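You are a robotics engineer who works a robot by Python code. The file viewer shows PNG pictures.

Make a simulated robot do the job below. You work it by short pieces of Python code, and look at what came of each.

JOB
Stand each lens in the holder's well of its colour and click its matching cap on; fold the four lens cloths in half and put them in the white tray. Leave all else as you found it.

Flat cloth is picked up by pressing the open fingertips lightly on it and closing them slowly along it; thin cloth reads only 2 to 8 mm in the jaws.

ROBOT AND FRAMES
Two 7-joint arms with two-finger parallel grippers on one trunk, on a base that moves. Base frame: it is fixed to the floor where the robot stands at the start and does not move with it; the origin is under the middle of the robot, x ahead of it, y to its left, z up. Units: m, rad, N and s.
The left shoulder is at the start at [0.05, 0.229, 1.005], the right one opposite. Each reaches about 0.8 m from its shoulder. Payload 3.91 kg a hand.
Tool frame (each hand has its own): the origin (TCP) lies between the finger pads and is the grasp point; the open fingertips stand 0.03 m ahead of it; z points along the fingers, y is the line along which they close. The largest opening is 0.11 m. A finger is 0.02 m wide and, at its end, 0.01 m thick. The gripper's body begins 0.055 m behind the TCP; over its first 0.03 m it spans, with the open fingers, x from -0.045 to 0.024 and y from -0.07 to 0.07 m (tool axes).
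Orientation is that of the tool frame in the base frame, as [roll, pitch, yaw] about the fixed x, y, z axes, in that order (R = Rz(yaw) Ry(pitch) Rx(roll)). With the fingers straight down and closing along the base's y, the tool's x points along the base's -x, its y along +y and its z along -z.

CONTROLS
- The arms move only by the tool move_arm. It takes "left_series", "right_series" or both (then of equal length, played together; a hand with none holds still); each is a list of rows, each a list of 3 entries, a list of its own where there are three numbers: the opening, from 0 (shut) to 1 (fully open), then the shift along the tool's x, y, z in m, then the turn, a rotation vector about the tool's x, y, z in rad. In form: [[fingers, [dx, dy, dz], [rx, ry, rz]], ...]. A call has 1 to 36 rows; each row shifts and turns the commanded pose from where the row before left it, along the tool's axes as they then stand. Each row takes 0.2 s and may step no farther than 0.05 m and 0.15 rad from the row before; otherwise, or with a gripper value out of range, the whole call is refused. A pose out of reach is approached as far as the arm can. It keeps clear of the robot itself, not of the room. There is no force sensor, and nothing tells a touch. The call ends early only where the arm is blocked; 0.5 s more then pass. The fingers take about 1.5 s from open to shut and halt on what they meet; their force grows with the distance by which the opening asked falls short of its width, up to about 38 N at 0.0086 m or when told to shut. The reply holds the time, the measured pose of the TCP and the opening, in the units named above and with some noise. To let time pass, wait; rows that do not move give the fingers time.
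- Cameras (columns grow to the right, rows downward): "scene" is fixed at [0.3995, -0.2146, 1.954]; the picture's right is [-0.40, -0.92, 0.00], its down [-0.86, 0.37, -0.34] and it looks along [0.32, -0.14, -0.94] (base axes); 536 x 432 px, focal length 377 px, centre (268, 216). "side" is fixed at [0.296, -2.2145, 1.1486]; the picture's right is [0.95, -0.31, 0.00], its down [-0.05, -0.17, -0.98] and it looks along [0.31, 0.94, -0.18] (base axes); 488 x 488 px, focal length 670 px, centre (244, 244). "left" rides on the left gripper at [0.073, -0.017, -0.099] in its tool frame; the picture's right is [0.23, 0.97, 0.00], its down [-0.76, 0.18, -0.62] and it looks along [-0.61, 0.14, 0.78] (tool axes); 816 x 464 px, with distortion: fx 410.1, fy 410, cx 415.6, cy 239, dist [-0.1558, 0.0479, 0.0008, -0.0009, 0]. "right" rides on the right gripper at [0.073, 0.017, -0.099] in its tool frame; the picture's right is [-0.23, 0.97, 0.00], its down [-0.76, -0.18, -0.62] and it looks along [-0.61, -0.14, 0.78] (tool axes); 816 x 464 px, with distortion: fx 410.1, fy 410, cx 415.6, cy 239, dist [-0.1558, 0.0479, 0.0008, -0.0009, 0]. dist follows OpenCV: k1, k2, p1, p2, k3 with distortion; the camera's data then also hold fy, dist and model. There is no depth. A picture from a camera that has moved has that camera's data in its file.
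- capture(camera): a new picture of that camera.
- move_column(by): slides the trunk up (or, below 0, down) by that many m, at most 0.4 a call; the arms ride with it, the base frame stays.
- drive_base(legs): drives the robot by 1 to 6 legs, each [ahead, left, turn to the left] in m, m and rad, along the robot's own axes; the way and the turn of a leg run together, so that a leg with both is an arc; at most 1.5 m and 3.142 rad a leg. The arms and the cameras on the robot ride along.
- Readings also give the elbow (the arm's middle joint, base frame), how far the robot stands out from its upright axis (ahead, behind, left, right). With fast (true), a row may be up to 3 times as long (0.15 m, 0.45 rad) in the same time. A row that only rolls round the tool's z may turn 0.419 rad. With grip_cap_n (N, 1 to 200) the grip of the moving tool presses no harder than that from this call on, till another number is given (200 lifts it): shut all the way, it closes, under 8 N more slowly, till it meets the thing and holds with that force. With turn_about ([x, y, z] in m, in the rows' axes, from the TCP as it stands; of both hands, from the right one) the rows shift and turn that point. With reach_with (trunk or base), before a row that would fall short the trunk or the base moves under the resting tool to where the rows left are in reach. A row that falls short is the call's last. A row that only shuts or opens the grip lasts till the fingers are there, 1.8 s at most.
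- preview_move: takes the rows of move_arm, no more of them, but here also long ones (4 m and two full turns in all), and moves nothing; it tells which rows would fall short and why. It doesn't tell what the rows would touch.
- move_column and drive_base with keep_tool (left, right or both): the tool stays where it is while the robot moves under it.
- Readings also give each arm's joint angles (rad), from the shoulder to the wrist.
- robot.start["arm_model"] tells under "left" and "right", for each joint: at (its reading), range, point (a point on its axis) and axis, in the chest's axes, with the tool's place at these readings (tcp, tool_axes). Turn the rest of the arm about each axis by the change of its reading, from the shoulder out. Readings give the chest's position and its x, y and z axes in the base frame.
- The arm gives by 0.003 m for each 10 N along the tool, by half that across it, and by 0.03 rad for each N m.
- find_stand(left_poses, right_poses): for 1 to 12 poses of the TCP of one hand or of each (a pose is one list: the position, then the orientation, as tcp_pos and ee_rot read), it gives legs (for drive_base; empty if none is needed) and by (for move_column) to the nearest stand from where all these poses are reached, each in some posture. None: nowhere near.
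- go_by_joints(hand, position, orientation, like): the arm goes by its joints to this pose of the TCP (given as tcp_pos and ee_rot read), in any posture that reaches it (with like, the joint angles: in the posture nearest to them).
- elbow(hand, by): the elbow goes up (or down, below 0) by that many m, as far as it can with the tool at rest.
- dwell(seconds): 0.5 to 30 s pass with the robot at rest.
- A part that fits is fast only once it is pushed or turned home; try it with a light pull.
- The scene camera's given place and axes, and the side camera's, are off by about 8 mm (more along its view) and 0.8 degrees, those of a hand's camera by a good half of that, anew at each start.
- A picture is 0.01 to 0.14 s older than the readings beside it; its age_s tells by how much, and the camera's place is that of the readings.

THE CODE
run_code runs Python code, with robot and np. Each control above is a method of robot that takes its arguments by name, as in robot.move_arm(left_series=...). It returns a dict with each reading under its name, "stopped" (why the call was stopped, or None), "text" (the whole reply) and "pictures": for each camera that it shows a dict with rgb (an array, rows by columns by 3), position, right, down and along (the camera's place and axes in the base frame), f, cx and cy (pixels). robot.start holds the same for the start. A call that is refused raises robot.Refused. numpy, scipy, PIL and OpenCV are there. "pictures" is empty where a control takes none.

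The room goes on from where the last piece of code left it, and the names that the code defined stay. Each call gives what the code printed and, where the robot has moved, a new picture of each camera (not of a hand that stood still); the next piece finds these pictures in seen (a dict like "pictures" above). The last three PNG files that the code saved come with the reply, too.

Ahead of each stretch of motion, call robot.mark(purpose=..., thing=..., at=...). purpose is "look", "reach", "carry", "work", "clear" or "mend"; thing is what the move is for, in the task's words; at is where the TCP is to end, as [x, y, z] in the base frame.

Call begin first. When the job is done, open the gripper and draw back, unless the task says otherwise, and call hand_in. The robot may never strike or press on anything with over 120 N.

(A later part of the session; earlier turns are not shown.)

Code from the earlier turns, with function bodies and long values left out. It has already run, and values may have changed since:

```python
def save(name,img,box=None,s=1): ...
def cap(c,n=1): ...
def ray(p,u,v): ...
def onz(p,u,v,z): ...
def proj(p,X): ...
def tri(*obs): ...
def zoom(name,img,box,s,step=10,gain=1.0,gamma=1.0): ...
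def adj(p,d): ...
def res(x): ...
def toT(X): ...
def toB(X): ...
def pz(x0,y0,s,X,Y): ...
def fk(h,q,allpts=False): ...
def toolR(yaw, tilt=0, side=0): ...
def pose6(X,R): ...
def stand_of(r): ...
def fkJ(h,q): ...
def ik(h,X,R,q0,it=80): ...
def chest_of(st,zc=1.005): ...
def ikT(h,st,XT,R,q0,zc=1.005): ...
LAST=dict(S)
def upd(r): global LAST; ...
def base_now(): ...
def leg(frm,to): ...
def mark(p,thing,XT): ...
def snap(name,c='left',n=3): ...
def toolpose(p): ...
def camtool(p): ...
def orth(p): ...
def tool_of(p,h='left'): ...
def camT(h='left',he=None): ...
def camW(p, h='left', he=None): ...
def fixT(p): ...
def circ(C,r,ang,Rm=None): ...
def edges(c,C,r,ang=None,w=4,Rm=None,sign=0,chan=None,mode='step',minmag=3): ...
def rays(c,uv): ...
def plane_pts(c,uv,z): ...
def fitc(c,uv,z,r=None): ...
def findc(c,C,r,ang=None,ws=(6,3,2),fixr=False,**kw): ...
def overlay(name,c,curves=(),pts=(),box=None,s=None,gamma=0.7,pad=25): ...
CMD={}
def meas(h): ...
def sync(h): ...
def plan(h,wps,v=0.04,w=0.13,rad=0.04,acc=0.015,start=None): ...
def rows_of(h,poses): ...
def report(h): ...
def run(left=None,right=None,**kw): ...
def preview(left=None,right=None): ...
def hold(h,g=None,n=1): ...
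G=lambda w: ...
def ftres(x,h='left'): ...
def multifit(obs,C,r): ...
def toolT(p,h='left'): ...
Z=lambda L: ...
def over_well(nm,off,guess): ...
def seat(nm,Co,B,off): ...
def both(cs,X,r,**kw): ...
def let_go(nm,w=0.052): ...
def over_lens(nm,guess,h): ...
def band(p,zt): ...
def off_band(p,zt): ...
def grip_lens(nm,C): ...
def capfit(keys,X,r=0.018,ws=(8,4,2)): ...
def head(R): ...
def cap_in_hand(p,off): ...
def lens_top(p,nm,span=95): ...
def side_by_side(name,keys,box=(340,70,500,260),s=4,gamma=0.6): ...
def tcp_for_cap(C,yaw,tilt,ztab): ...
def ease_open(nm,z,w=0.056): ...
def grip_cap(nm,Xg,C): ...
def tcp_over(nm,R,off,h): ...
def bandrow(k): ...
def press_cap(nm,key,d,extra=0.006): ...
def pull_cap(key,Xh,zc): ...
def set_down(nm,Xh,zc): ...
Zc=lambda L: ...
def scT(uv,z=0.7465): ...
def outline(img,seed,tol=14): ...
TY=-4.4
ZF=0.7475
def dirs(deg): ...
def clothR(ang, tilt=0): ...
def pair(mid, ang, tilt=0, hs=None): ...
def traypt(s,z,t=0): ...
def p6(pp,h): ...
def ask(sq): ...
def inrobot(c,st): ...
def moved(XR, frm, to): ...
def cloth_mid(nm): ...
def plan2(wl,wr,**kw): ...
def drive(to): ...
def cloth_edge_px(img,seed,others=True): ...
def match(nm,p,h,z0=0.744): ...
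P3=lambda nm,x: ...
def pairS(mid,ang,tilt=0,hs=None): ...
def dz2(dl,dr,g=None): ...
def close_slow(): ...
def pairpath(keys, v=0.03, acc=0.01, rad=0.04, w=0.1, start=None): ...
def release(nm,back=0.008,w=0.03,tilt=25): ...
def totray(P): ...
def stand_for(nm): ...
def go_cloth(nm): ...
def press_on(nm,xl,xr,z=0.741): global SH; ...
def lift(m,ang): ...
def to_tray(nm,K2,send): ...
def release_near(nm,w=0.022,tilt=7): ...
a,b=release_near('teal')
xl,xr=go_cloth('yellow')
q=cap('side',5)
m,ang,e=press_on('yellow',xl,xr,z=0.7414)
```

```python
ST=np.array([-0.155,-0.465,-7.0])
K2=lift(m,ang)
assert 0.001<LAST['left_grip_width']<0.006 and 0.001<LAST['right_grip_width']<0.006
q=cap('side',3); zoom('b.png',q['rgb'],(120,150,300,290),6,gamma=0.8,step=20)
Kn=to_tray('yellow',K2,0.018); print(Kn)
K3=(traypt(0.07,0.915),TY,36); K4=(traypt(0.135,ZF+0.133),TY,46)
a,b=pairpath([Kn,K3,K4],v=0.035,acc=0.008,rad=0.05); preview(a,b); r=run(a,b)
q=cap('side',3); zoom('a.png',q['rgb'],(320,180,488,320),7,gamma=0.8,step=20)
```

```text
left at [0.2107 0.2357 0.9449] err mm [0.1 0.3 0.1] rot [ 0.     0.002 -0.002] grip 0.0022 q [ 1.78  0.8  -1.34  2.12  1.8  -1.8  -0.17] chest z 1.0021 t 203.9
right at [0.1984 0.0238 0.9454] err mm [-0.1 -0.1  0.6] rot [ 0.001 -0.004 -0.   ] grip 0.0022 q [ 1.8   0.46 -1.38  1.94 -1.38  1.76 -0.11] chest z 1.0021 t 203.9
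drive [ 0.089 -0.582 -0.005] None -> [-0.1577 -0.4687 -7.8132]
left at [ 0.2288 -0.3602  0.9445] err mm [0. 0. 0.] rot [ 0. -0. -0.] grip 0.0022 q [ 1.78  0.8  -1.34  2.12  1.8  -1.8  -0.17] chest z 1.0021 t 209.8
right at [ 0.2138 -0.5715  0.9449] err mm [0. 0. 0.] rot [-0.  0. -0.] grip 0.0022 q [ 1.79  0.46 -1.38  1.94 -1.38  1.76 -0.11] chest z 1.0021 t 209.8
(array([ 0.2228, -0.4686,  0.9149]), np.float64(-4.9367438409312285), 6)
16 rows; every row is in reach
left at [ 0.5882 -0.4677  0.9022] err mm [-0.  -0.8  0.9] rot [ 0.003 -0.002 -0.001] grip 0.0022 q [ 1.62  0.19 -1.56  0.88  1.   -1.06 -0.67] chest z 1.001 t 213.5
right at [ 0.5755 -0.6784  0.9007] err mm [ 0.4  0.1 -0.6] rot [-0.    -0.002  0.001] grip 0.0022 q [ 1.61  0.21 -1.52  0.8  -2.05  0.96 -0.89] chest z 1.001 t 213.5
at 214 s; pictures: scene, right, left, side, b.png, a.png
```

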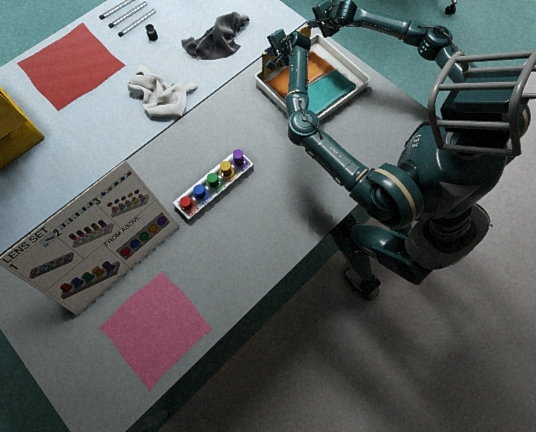

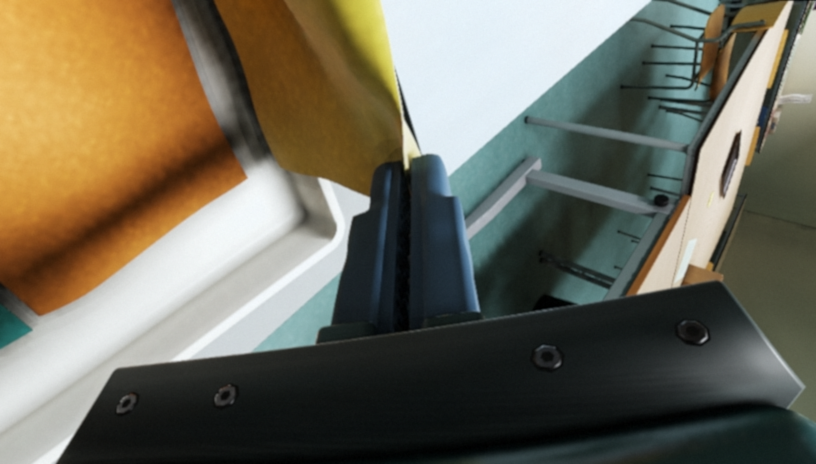

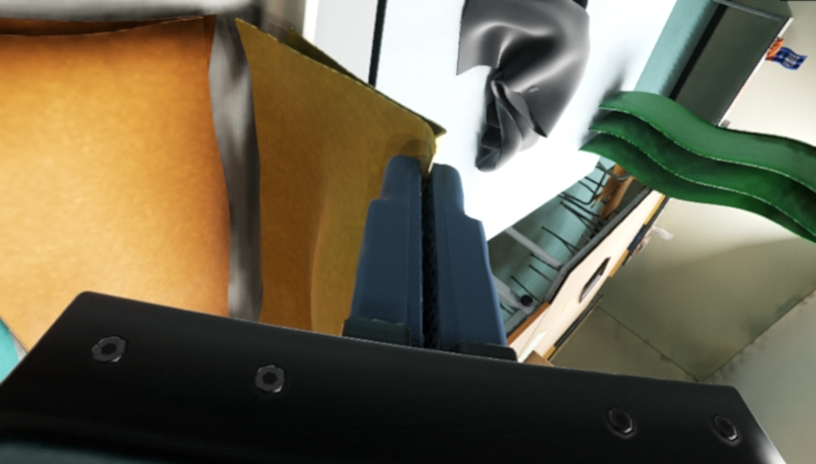

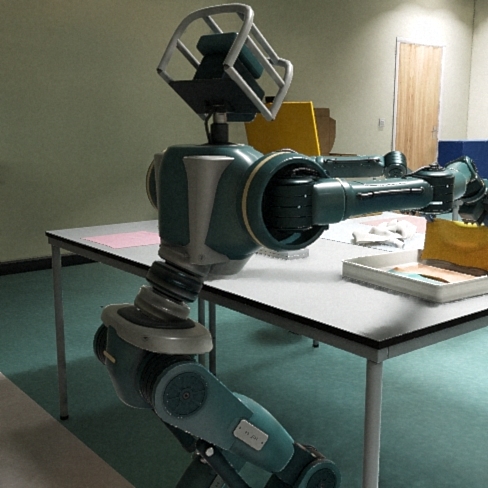

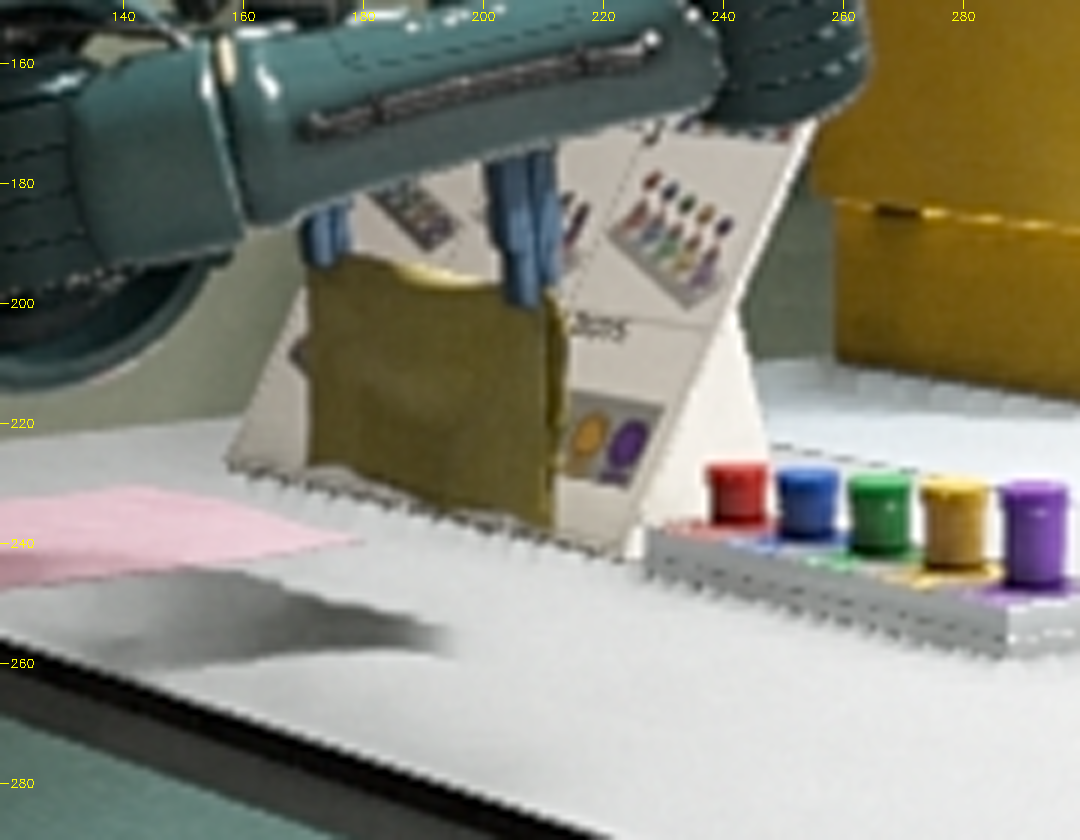

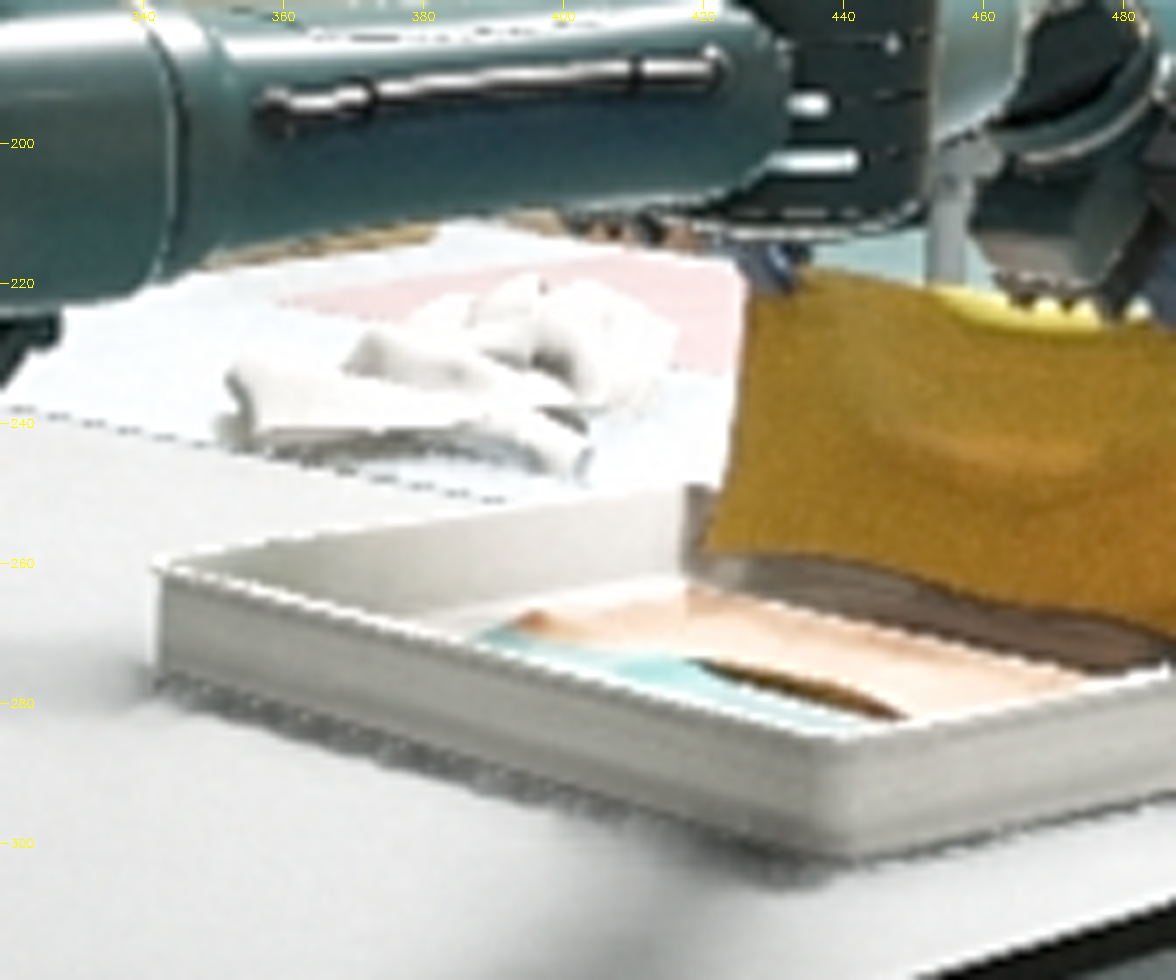

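```python
K5=(traypt(0.114,ZF+0.122),TY,44); K6=(traypt(0.088,ZF+0.102),TY,40); K7=(traypt(0.064,ZF+0.078),TY,36)
a,b=pairpath([K4,K5,K6,K7],v=0.016,acc=0.008,rad=0.02); r=run(a,b)
```

```text
left at [ 0.5217 -0.4622  0.8498] err mm [ 0.3 -0.4  0. ] rot [ 0.001 -0.003  0.001] grip 0.0022 q [ 1.57  0.32 -1.56  1.19  1.03 -1.22 -0.55] chest z 1.001 t 215.8
right at [ 0.5086 -0.6733  0.8491] err mm [ 0.3  0.  -0.7] rot [ 0.001  0.002 -0.001] grip 0.0022 q [ 1.56  0.36 -1.55  1.14 -2.03  1.13 -0.74] chest z 1.001 t 215.8
at 216 s; pictures: scene, right, left, side
```

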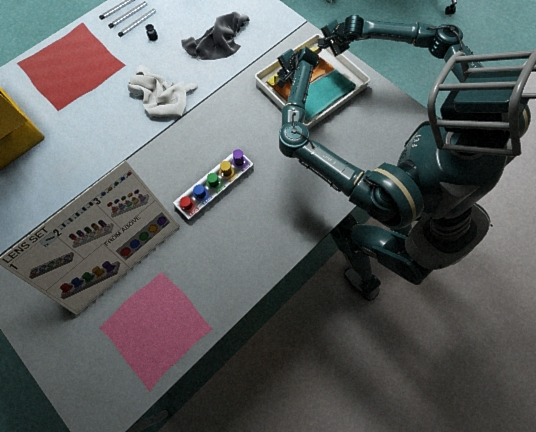

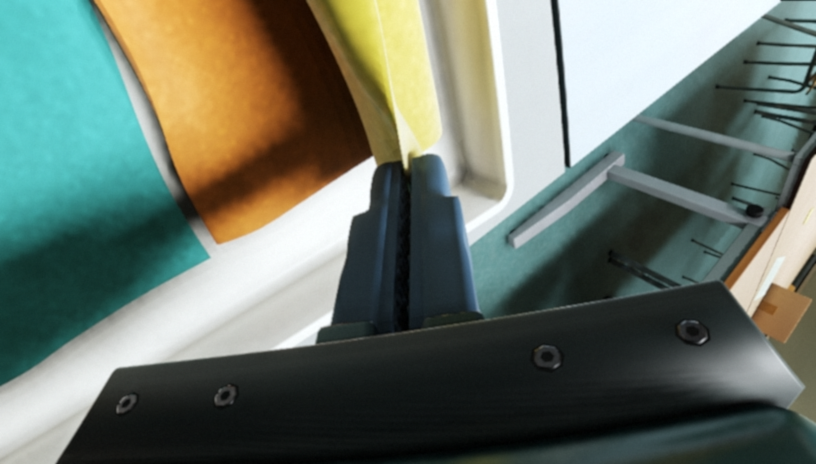

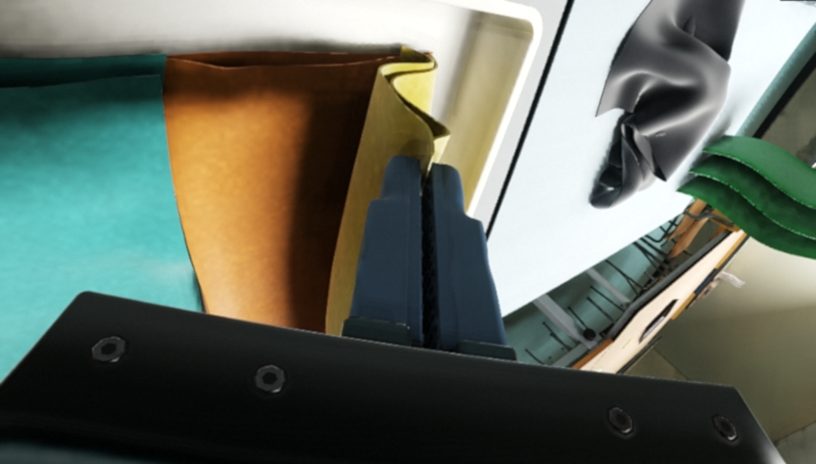

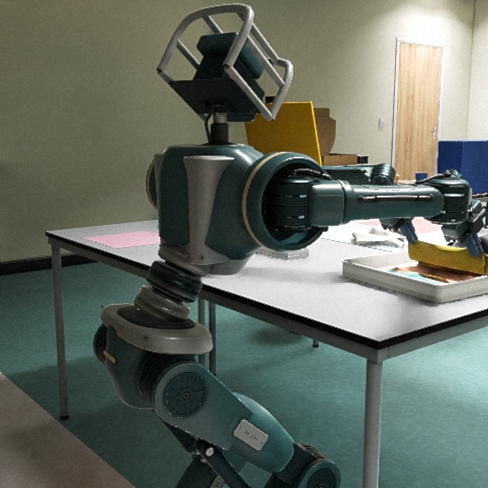

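```python
pl=snap('ye_midL','left',3); pr=snap('ye_midR','right',3)
zoom('a.png',pl['rgb'],(320,20,500,180),6,gamma=0.8,step=20)
zoom('b.png',pr['rgb'],(290,0,520,200),5,gamma=1.2,step=20)
q=cap('side',3); zoom('c.png',q['rgb'],(370,220,488,300),9,gamma=0.9,step=20)
```

```text
at 216 s; pictures: a.png, b.png, c.png
```

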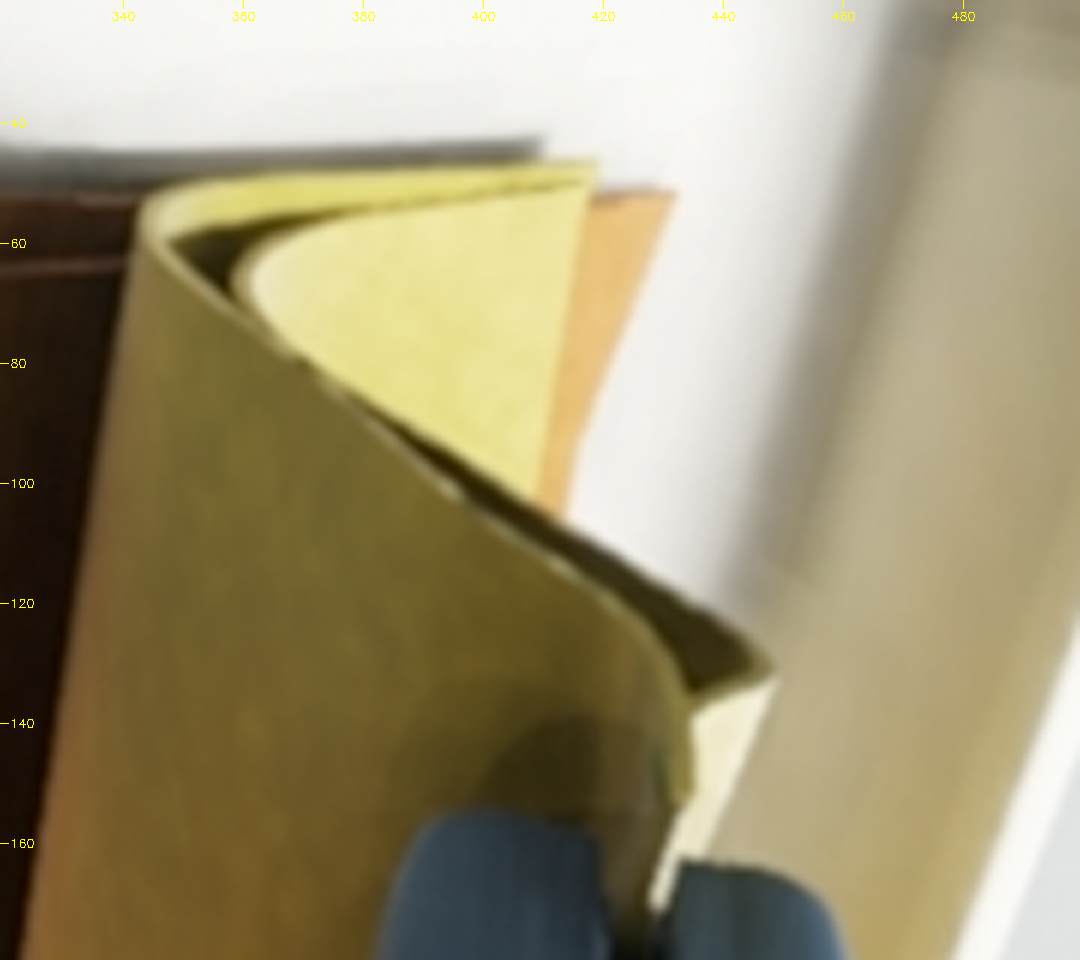

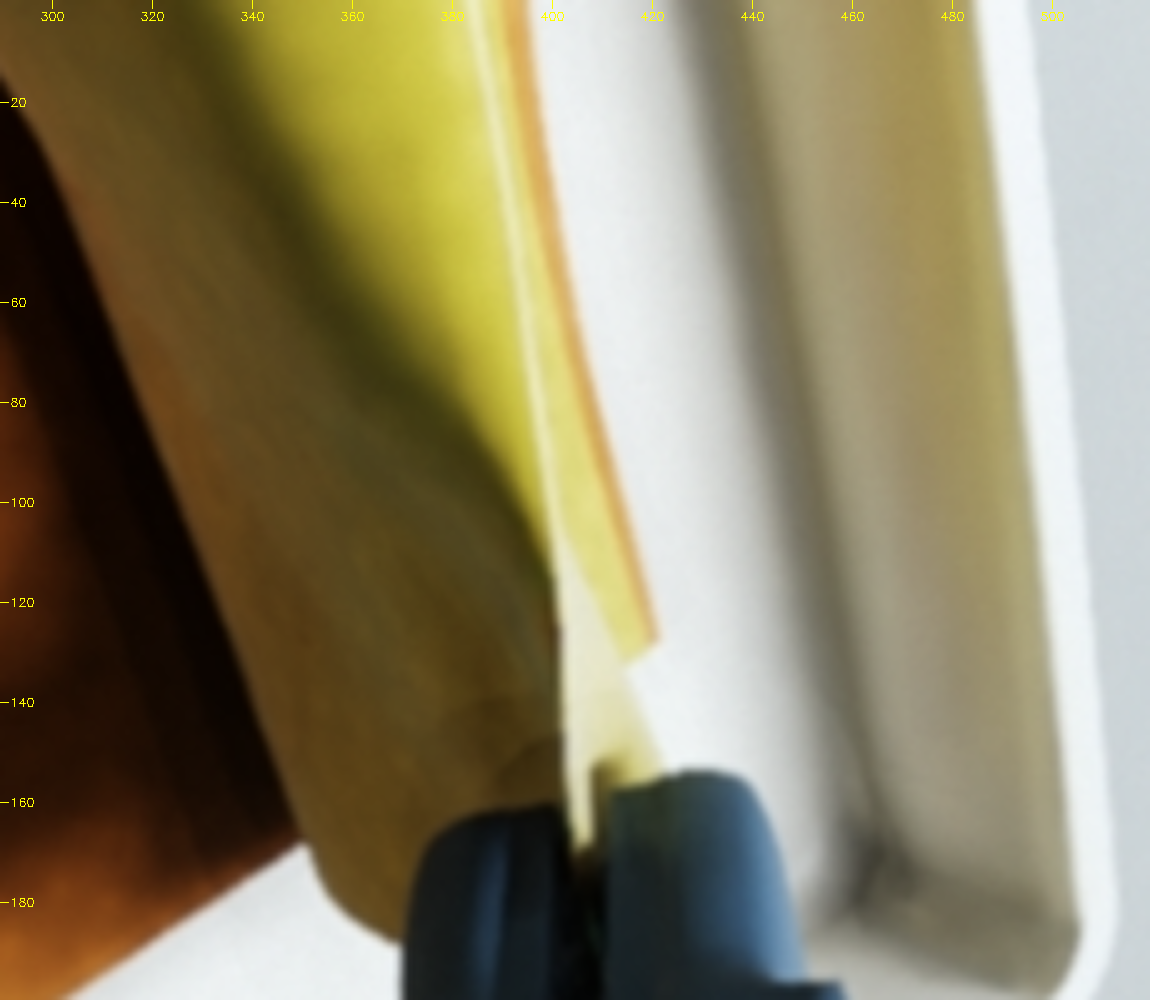

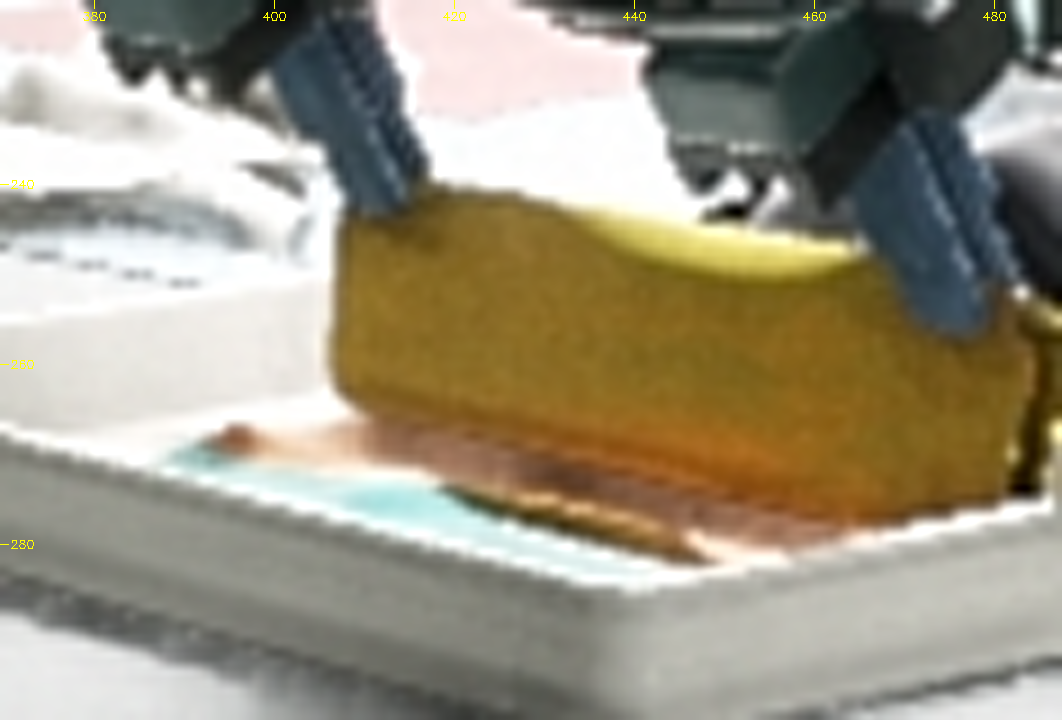

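```python
K8=(traypt(0.030,ZF+0.042),TY,30); K9=(traypt(0.007,ZF+0.017),TY,25)
a,b=pairpath([K7,K8,K9],v=0.016,acc=0.008,rad=0.02); r=run(a,b)
```

```text
left at [ 0.4695 -0.4586  0.7921] err mm [-0.  -0.8  0.4] rot [ 0.004 -0.003 -0.001] grip 0.0022 q [ 1.5   0.36 -1.58  1.3   1.13 -1.3  -0.5 ] chest z 1.0013 t 218.1
right at [ 0.4563 -0.6695  0.791 ] err mm [-0.1 -0.2 -0.7] rot [ 0.003 -0.001 -0.001] grip 0.0022 q [ 1.5   0.42 -1.57  1.27 -1.95  1.22 -0.7 ] chest z 1.0013 t 218.1
at 218 s; pictures: scene, right, left, side
```

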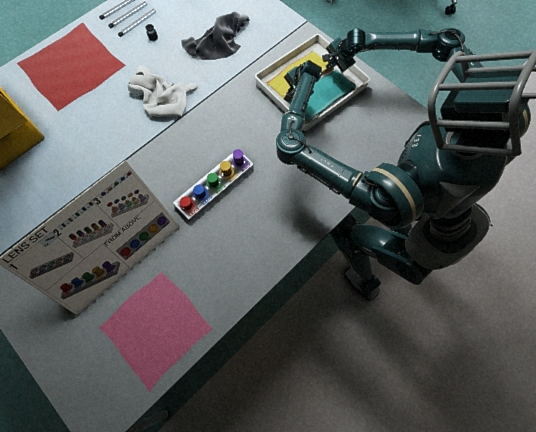

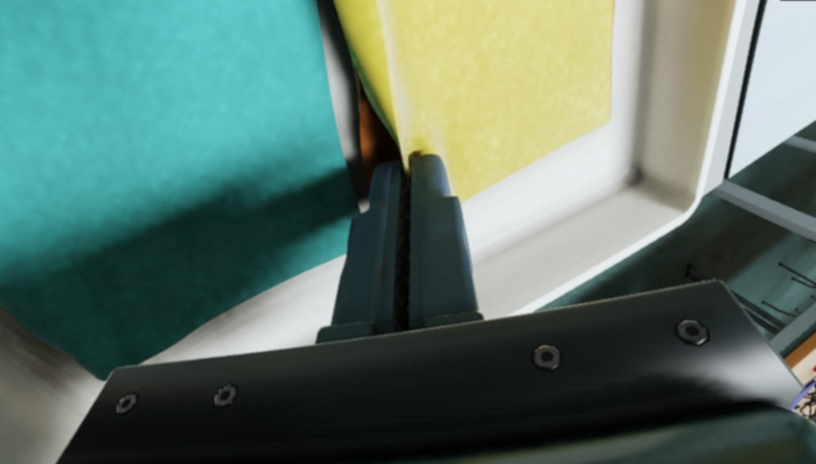

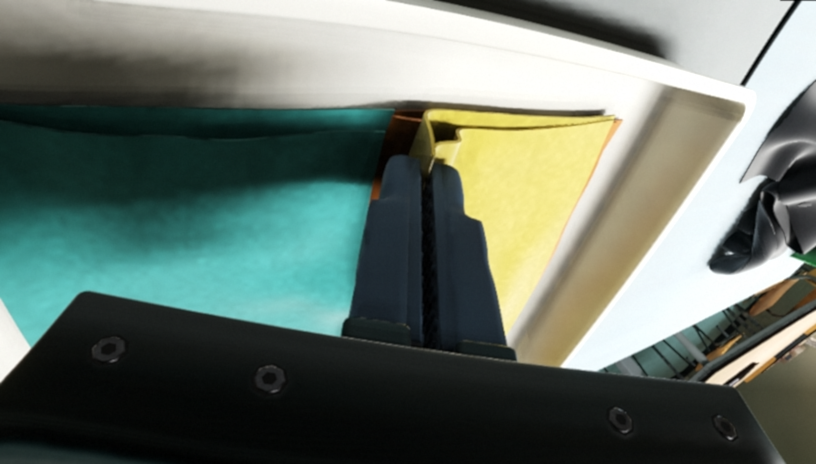

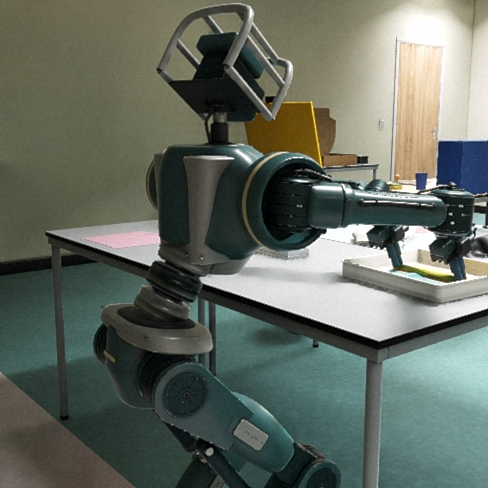

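```python
a,b=release('yellow',back=0.011); r=run(a,b)
```

```text
left at [ 0.4332 -0.4548  0.8526] err mm [0.  0.3 0.2] rot [ 0.004 -0.004 -0.001] grip 0.0305 q [ 1.6   0.43 -1.54  1.5   1.19 -1.43 -0.42] chest z 1.0022 t 220.2
right at [ 0.4204 -0.6672  0.8523] err mm [ 0.3 -0.7 -0.1] rot [ 0.005 -0.002 -0.001] grip 0.0304 q [ 1.59  0.51 -1.53  1.48 -1.91  1.35 -0.63] chest z 1.0022 t 220.2
at 220 s; pictures: scene, right, left, side
```

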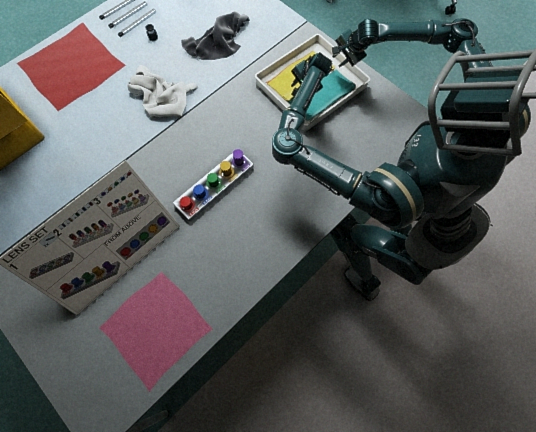

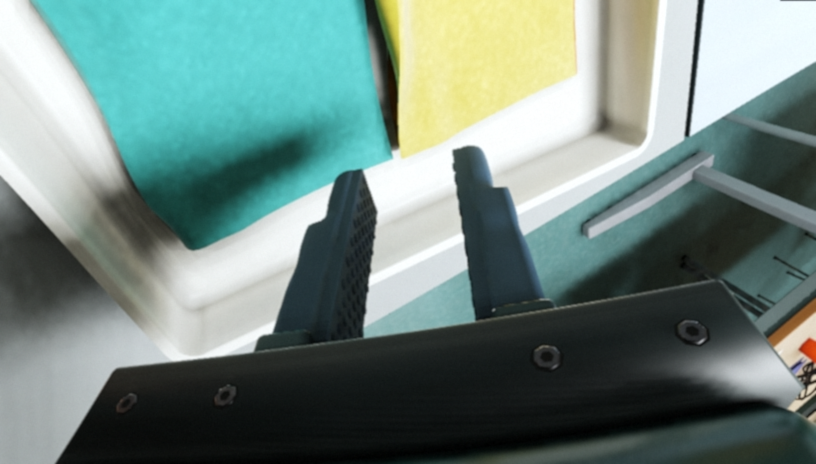

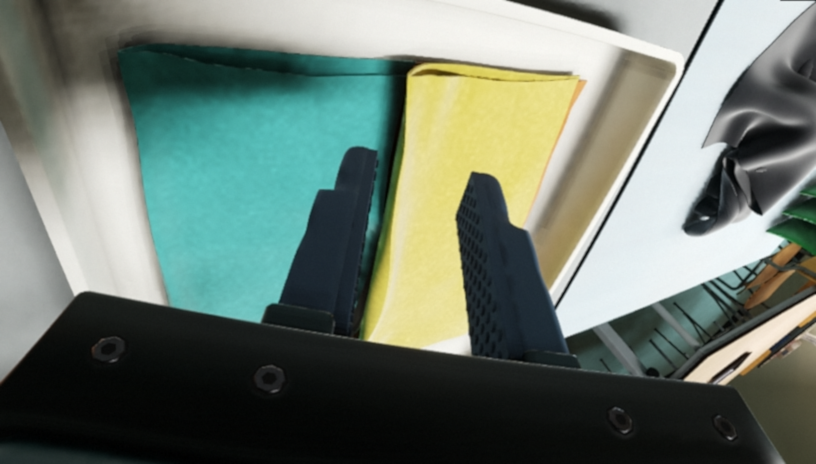

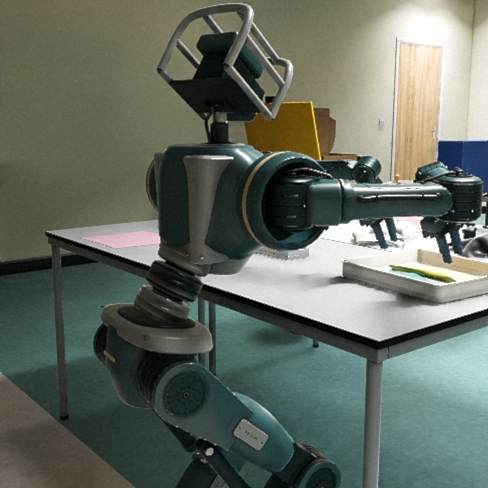

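```python
xl,xr=go_cloth('pink')
q=cap('scene',5); zoom('b.png',q['rgb'],(240,20,390,140),7)
q=cap('side',5); zoom('c.png',q['rgb'],(335,235,488,310),9,gamma=1.5,step=20)
```

```text
stand [-0.1686  0.4275 -7.    ]
9 rows; every row is in reach
left at [ 0.177  -0.3509  0.8551] err mm [ 0.4 -0.2  0.1] rot [ 0.002 -0.002 -0.005] grip 0.0395 q [ 1.6   0.87 -1.42  2.34  1.7  -1.68  0.03] chest z 1.0015 t 222.5
right at [ 0.1799 -0.5632  0.8548] err mm [-0.3 -0.5 -0.2] rot [ 0.003 -0.001 -0.001] grip 0.0398 q [ 1.61  0.46 -1.47  2.06 -1.48  1.66 -0.1 ] chest z 1.0015 t 222.5
drive [-0.126  0.887  0.014] None -> [-0.1682  0.4192 -7.0111]
left at [0.165  0.5368 0.8549] err mm [0. 0. 0.] rot [ 0. -0. -0.] grip 0.0395 q [ 1.6   0.87 -1.42  2.34  1.7  -1.68  0.03] chest z 1.0013 t 230.5
right at [0.1701 0.3242 0.8549] err mm [0. 0. 0.] rot [-0.  0. -0.] grip 0.0398 q [ 1.62  0.46 -1.47  2.06 -1.48  1.66 -0.1 ] chest z 1.0013 t 230.5
left pink shift, cloth z [0.0006 0.0044 0.7448] median mm 0.4 775
right pink shift, cloth z [0.0029 0.0004 0.7454] median mm 0.6 621
at 230 s; pictures: scene, right, left, side, a.png, b.png, c.png
```

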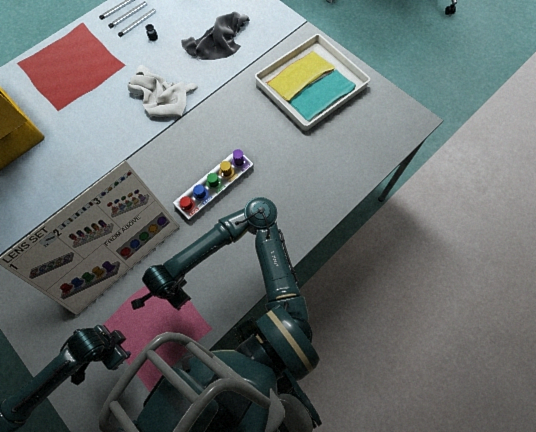

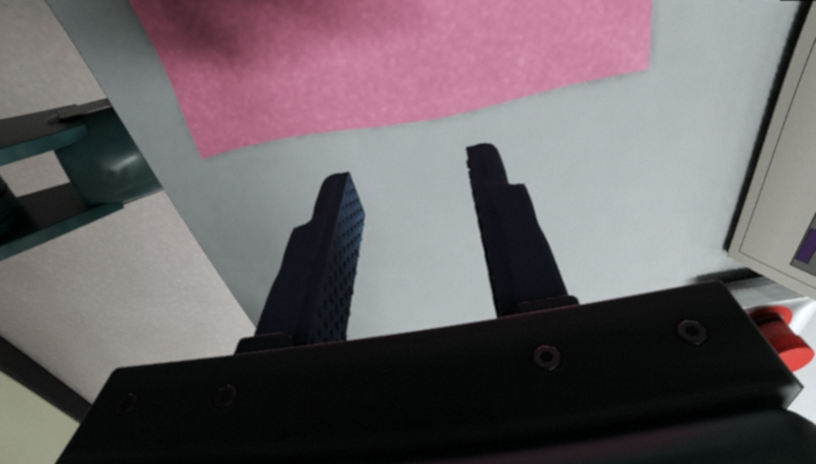

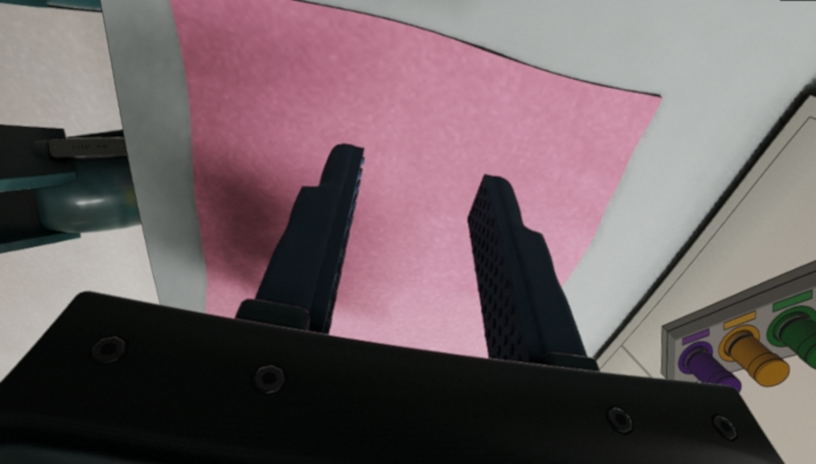

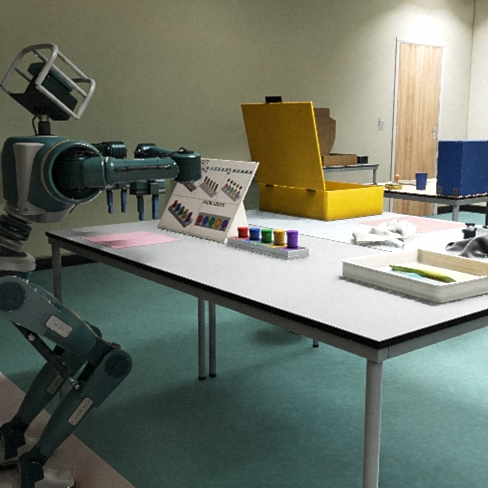

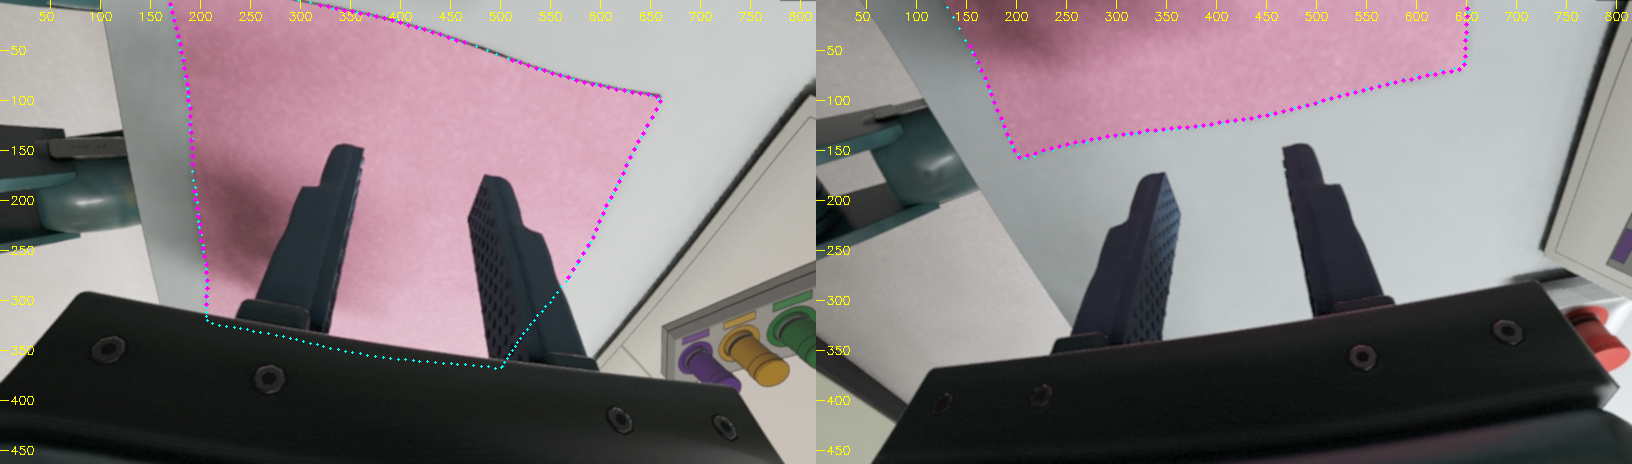

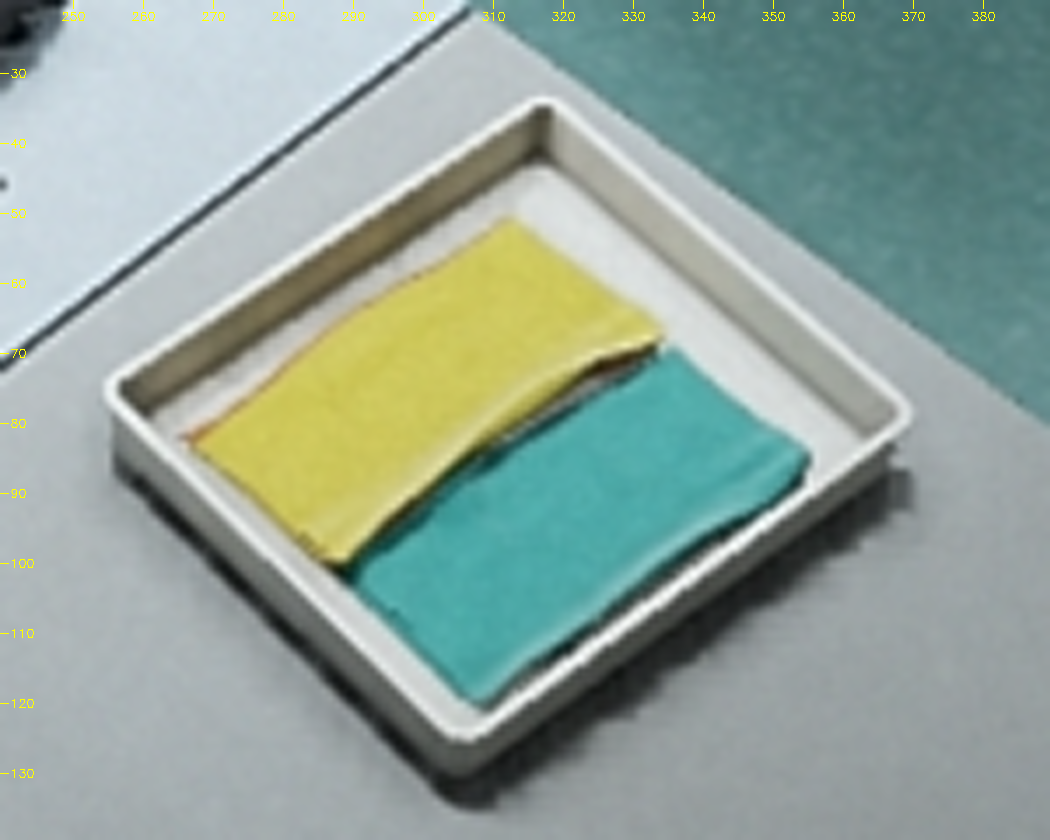

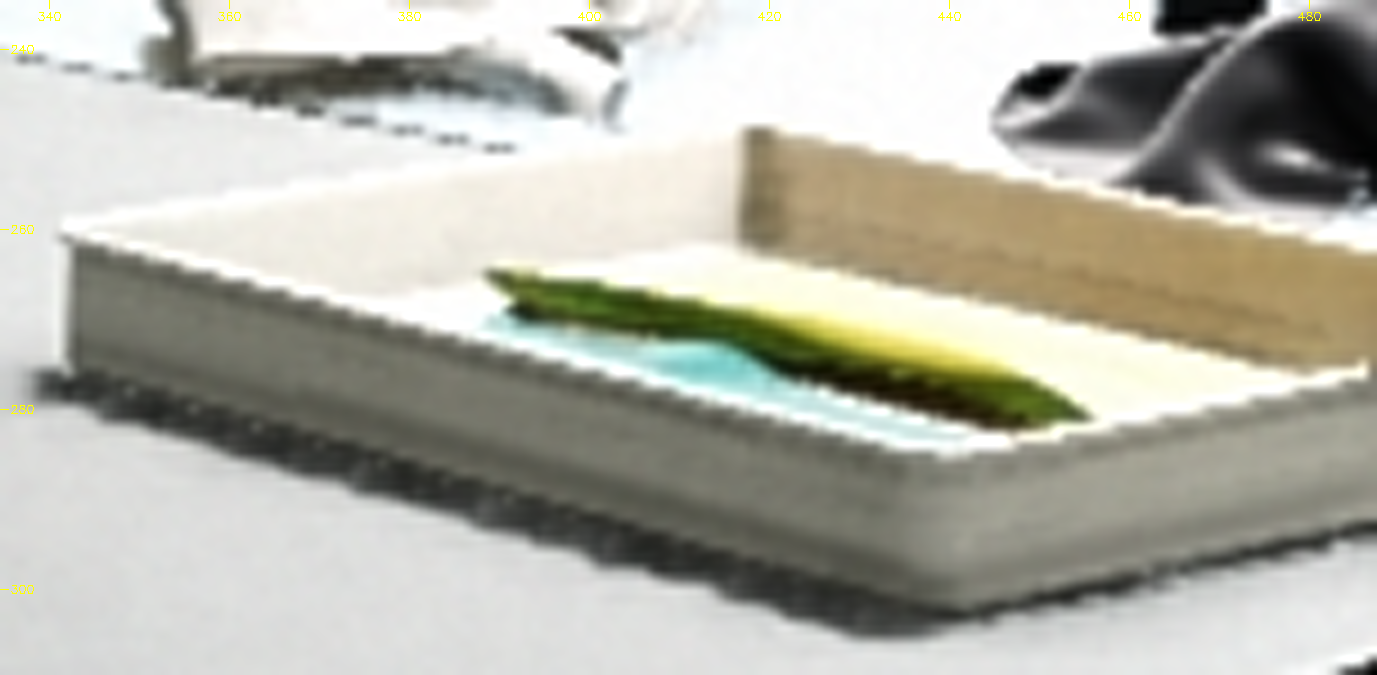

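```python
m,ang,e=press_on('pink',xl,xr,z=0.7415)
if min(e)>0.0009 and max(e)<0.003:
    mark('work','pink cloth',CMD['left'][0]); close_slow()
```

```text
left at [0.1638 0.5495 0.7731] err mm [-0.5 -0.7  1.6] rot [ 0.003 -0.001 -0.001] grip 0.0394 q [ 1.4   0.93 -1.55  2.36  1.42 -1.56 -0.  ] chest z 1.0015 t 232.4
right at [0.1703 0.338  0.7732] err mm [-0.1 -0.2  1.7] rot [ 0.    -0.001  0.001] grip 0.0398 q [ 1.47  0.42 -1.6   2.04 -1.68  1.55 -0.09] chest z 1.0015 t 232.4
pressed by mm [1.6 1.7]
left at [0.1651 0.5491 0.773 ] err mm [ 0.7 -1.1  1.5] rot [ 0.    -0.002 -0.   ] grip 0.0022 q [ 1.4   0.93 -1.55  2.35  1.42 -1.56 -0.01] chest z 1.0013 t 235.8
right at [0.1701 0.3384 0.7731] err mm [-0.3  0.1  1.6] rot [-0.004  0.002 -0.   ] grip 0.0023 q [ 1.48  0.42 -1.6   2.04 -1.68  1.55 -0.09] chest z 1.0013 t 235.8
at 236 s; pictures: scene, right, left, side
```

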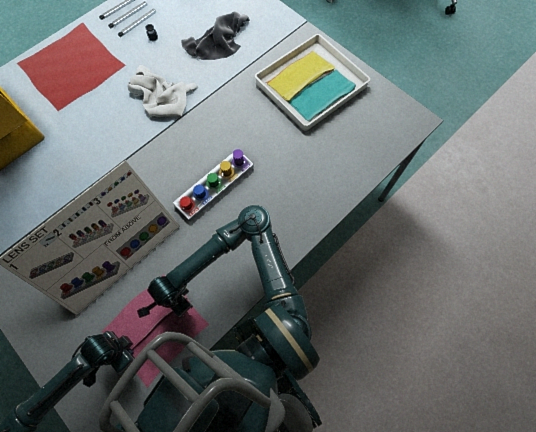

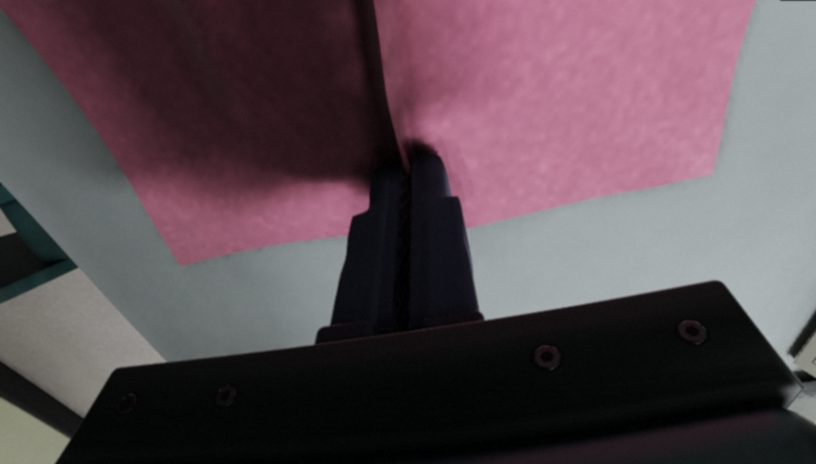

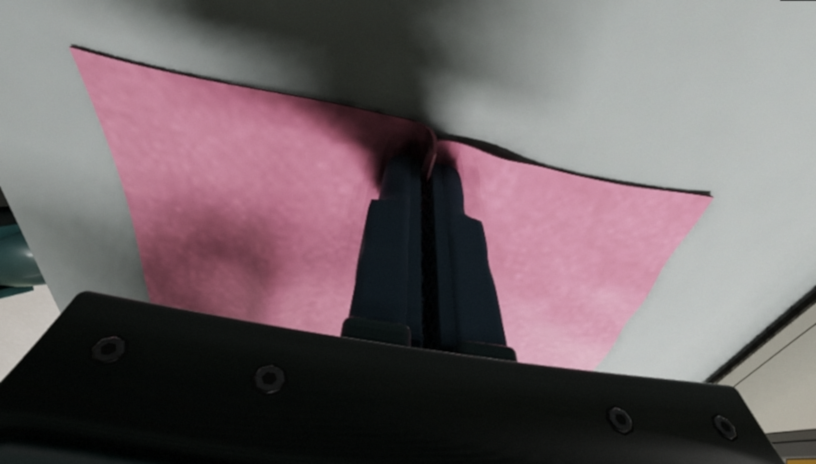

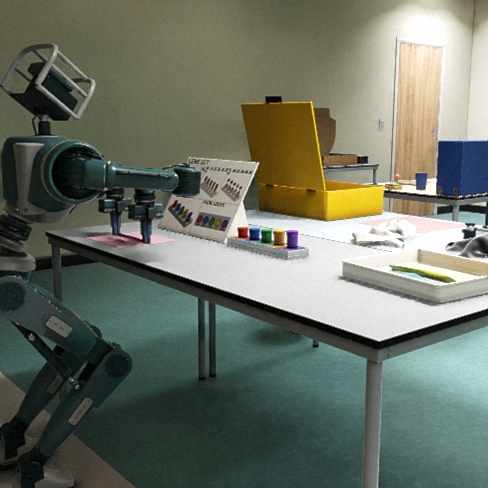

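```python
ST=np.array([-0.16,-0.455,-7.0])
K2=lift(m,ang)
assert 0.001<LAST['left_grip_width']<0.006 and 0.001<LAST['right_grip_width']<0.006
Kn=to_tray('pink',K2,-0.119); print(Kn)
K3=(traypt(-0.05,0.914),TY,14); K4=(traypt(-0.006,ZF+0.138),TY,18)
a,b=pairpath([Kn,K3,K4],v=0.03,acc=0.007,rad=0.035); preview(a,b); r=run(a,b)
q=cap('side',3); zoom('a.png',q['rgb'],(320,180,488,320),7,gamma=0.8,step=20)
```

```text
left at [0.2064 0.5352 0.9454] err mm [ 0.3 -0.1  0.6] rot [-0.    -0.002 -0.006] grip 0.0022 q [ 1.76  0.82 -1.3   2.17  1.81 -1.82 -0.1 ] chest z 1.0022 t 238.0
right at [0.2029 0.3236 0.9447] err mm [ 0.6  0.2 -0.1] rot [ 0.     0.005 -0.002] grip 0.0023 q [ 1.8   0.44 -1.38  1.93 -1.37  1.74 -0.14] chest z 1.0022 t 238.0
drive [ 0.115 -0.867  0.   ] None -> [-0.1582 -0.4564 -7.2402]
left at [ 0.2126 -0.342   0.9453] err mm [0. 0. 0.] rot [-0. -0. -0.] grip 0.0022 q [ 1.76  0.82 -1.3   2.17  1.81 -1.82 -0.1 ] chest z 1.002 t 245.9
right at [ 0.2086 -0.5539  0.9445] err mm [0. 0. 0.] rot [ 0.  0. -0.] grip 0.0023 q [ 1.8   0.44 -1.38  1.93 -1.37  1.74 -0.14] chest z 1.002 t 245.9
(array([ 0.212 , -0.4505,  0.9151]), np.float64(-2.0146590857640376), 6)
14 rows; every row is in reach
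left at [ 0.4603 -0.4565  0.9139] err mm [-0.   0.7 -0.1] rot [-0.    -0.     0.001] grip 0.0022 q [ 1.72  0.27 -1.51  1.13  1.41 -1.53 -0.66] chest z 1.0018 t 249.2
right at [ 0.4463 -0.668   0.9134] err mm [-0.4  0.6 -0.6] rot [-0.003  0.002  0.003] grip 0.0023 q [ 1.7   0.38 -1.49  1.13 -1.72  1.51 -0.86] chest z 1.0018 t 249.2
at 249 s; pictures: scene, right, left, side, a.png
```

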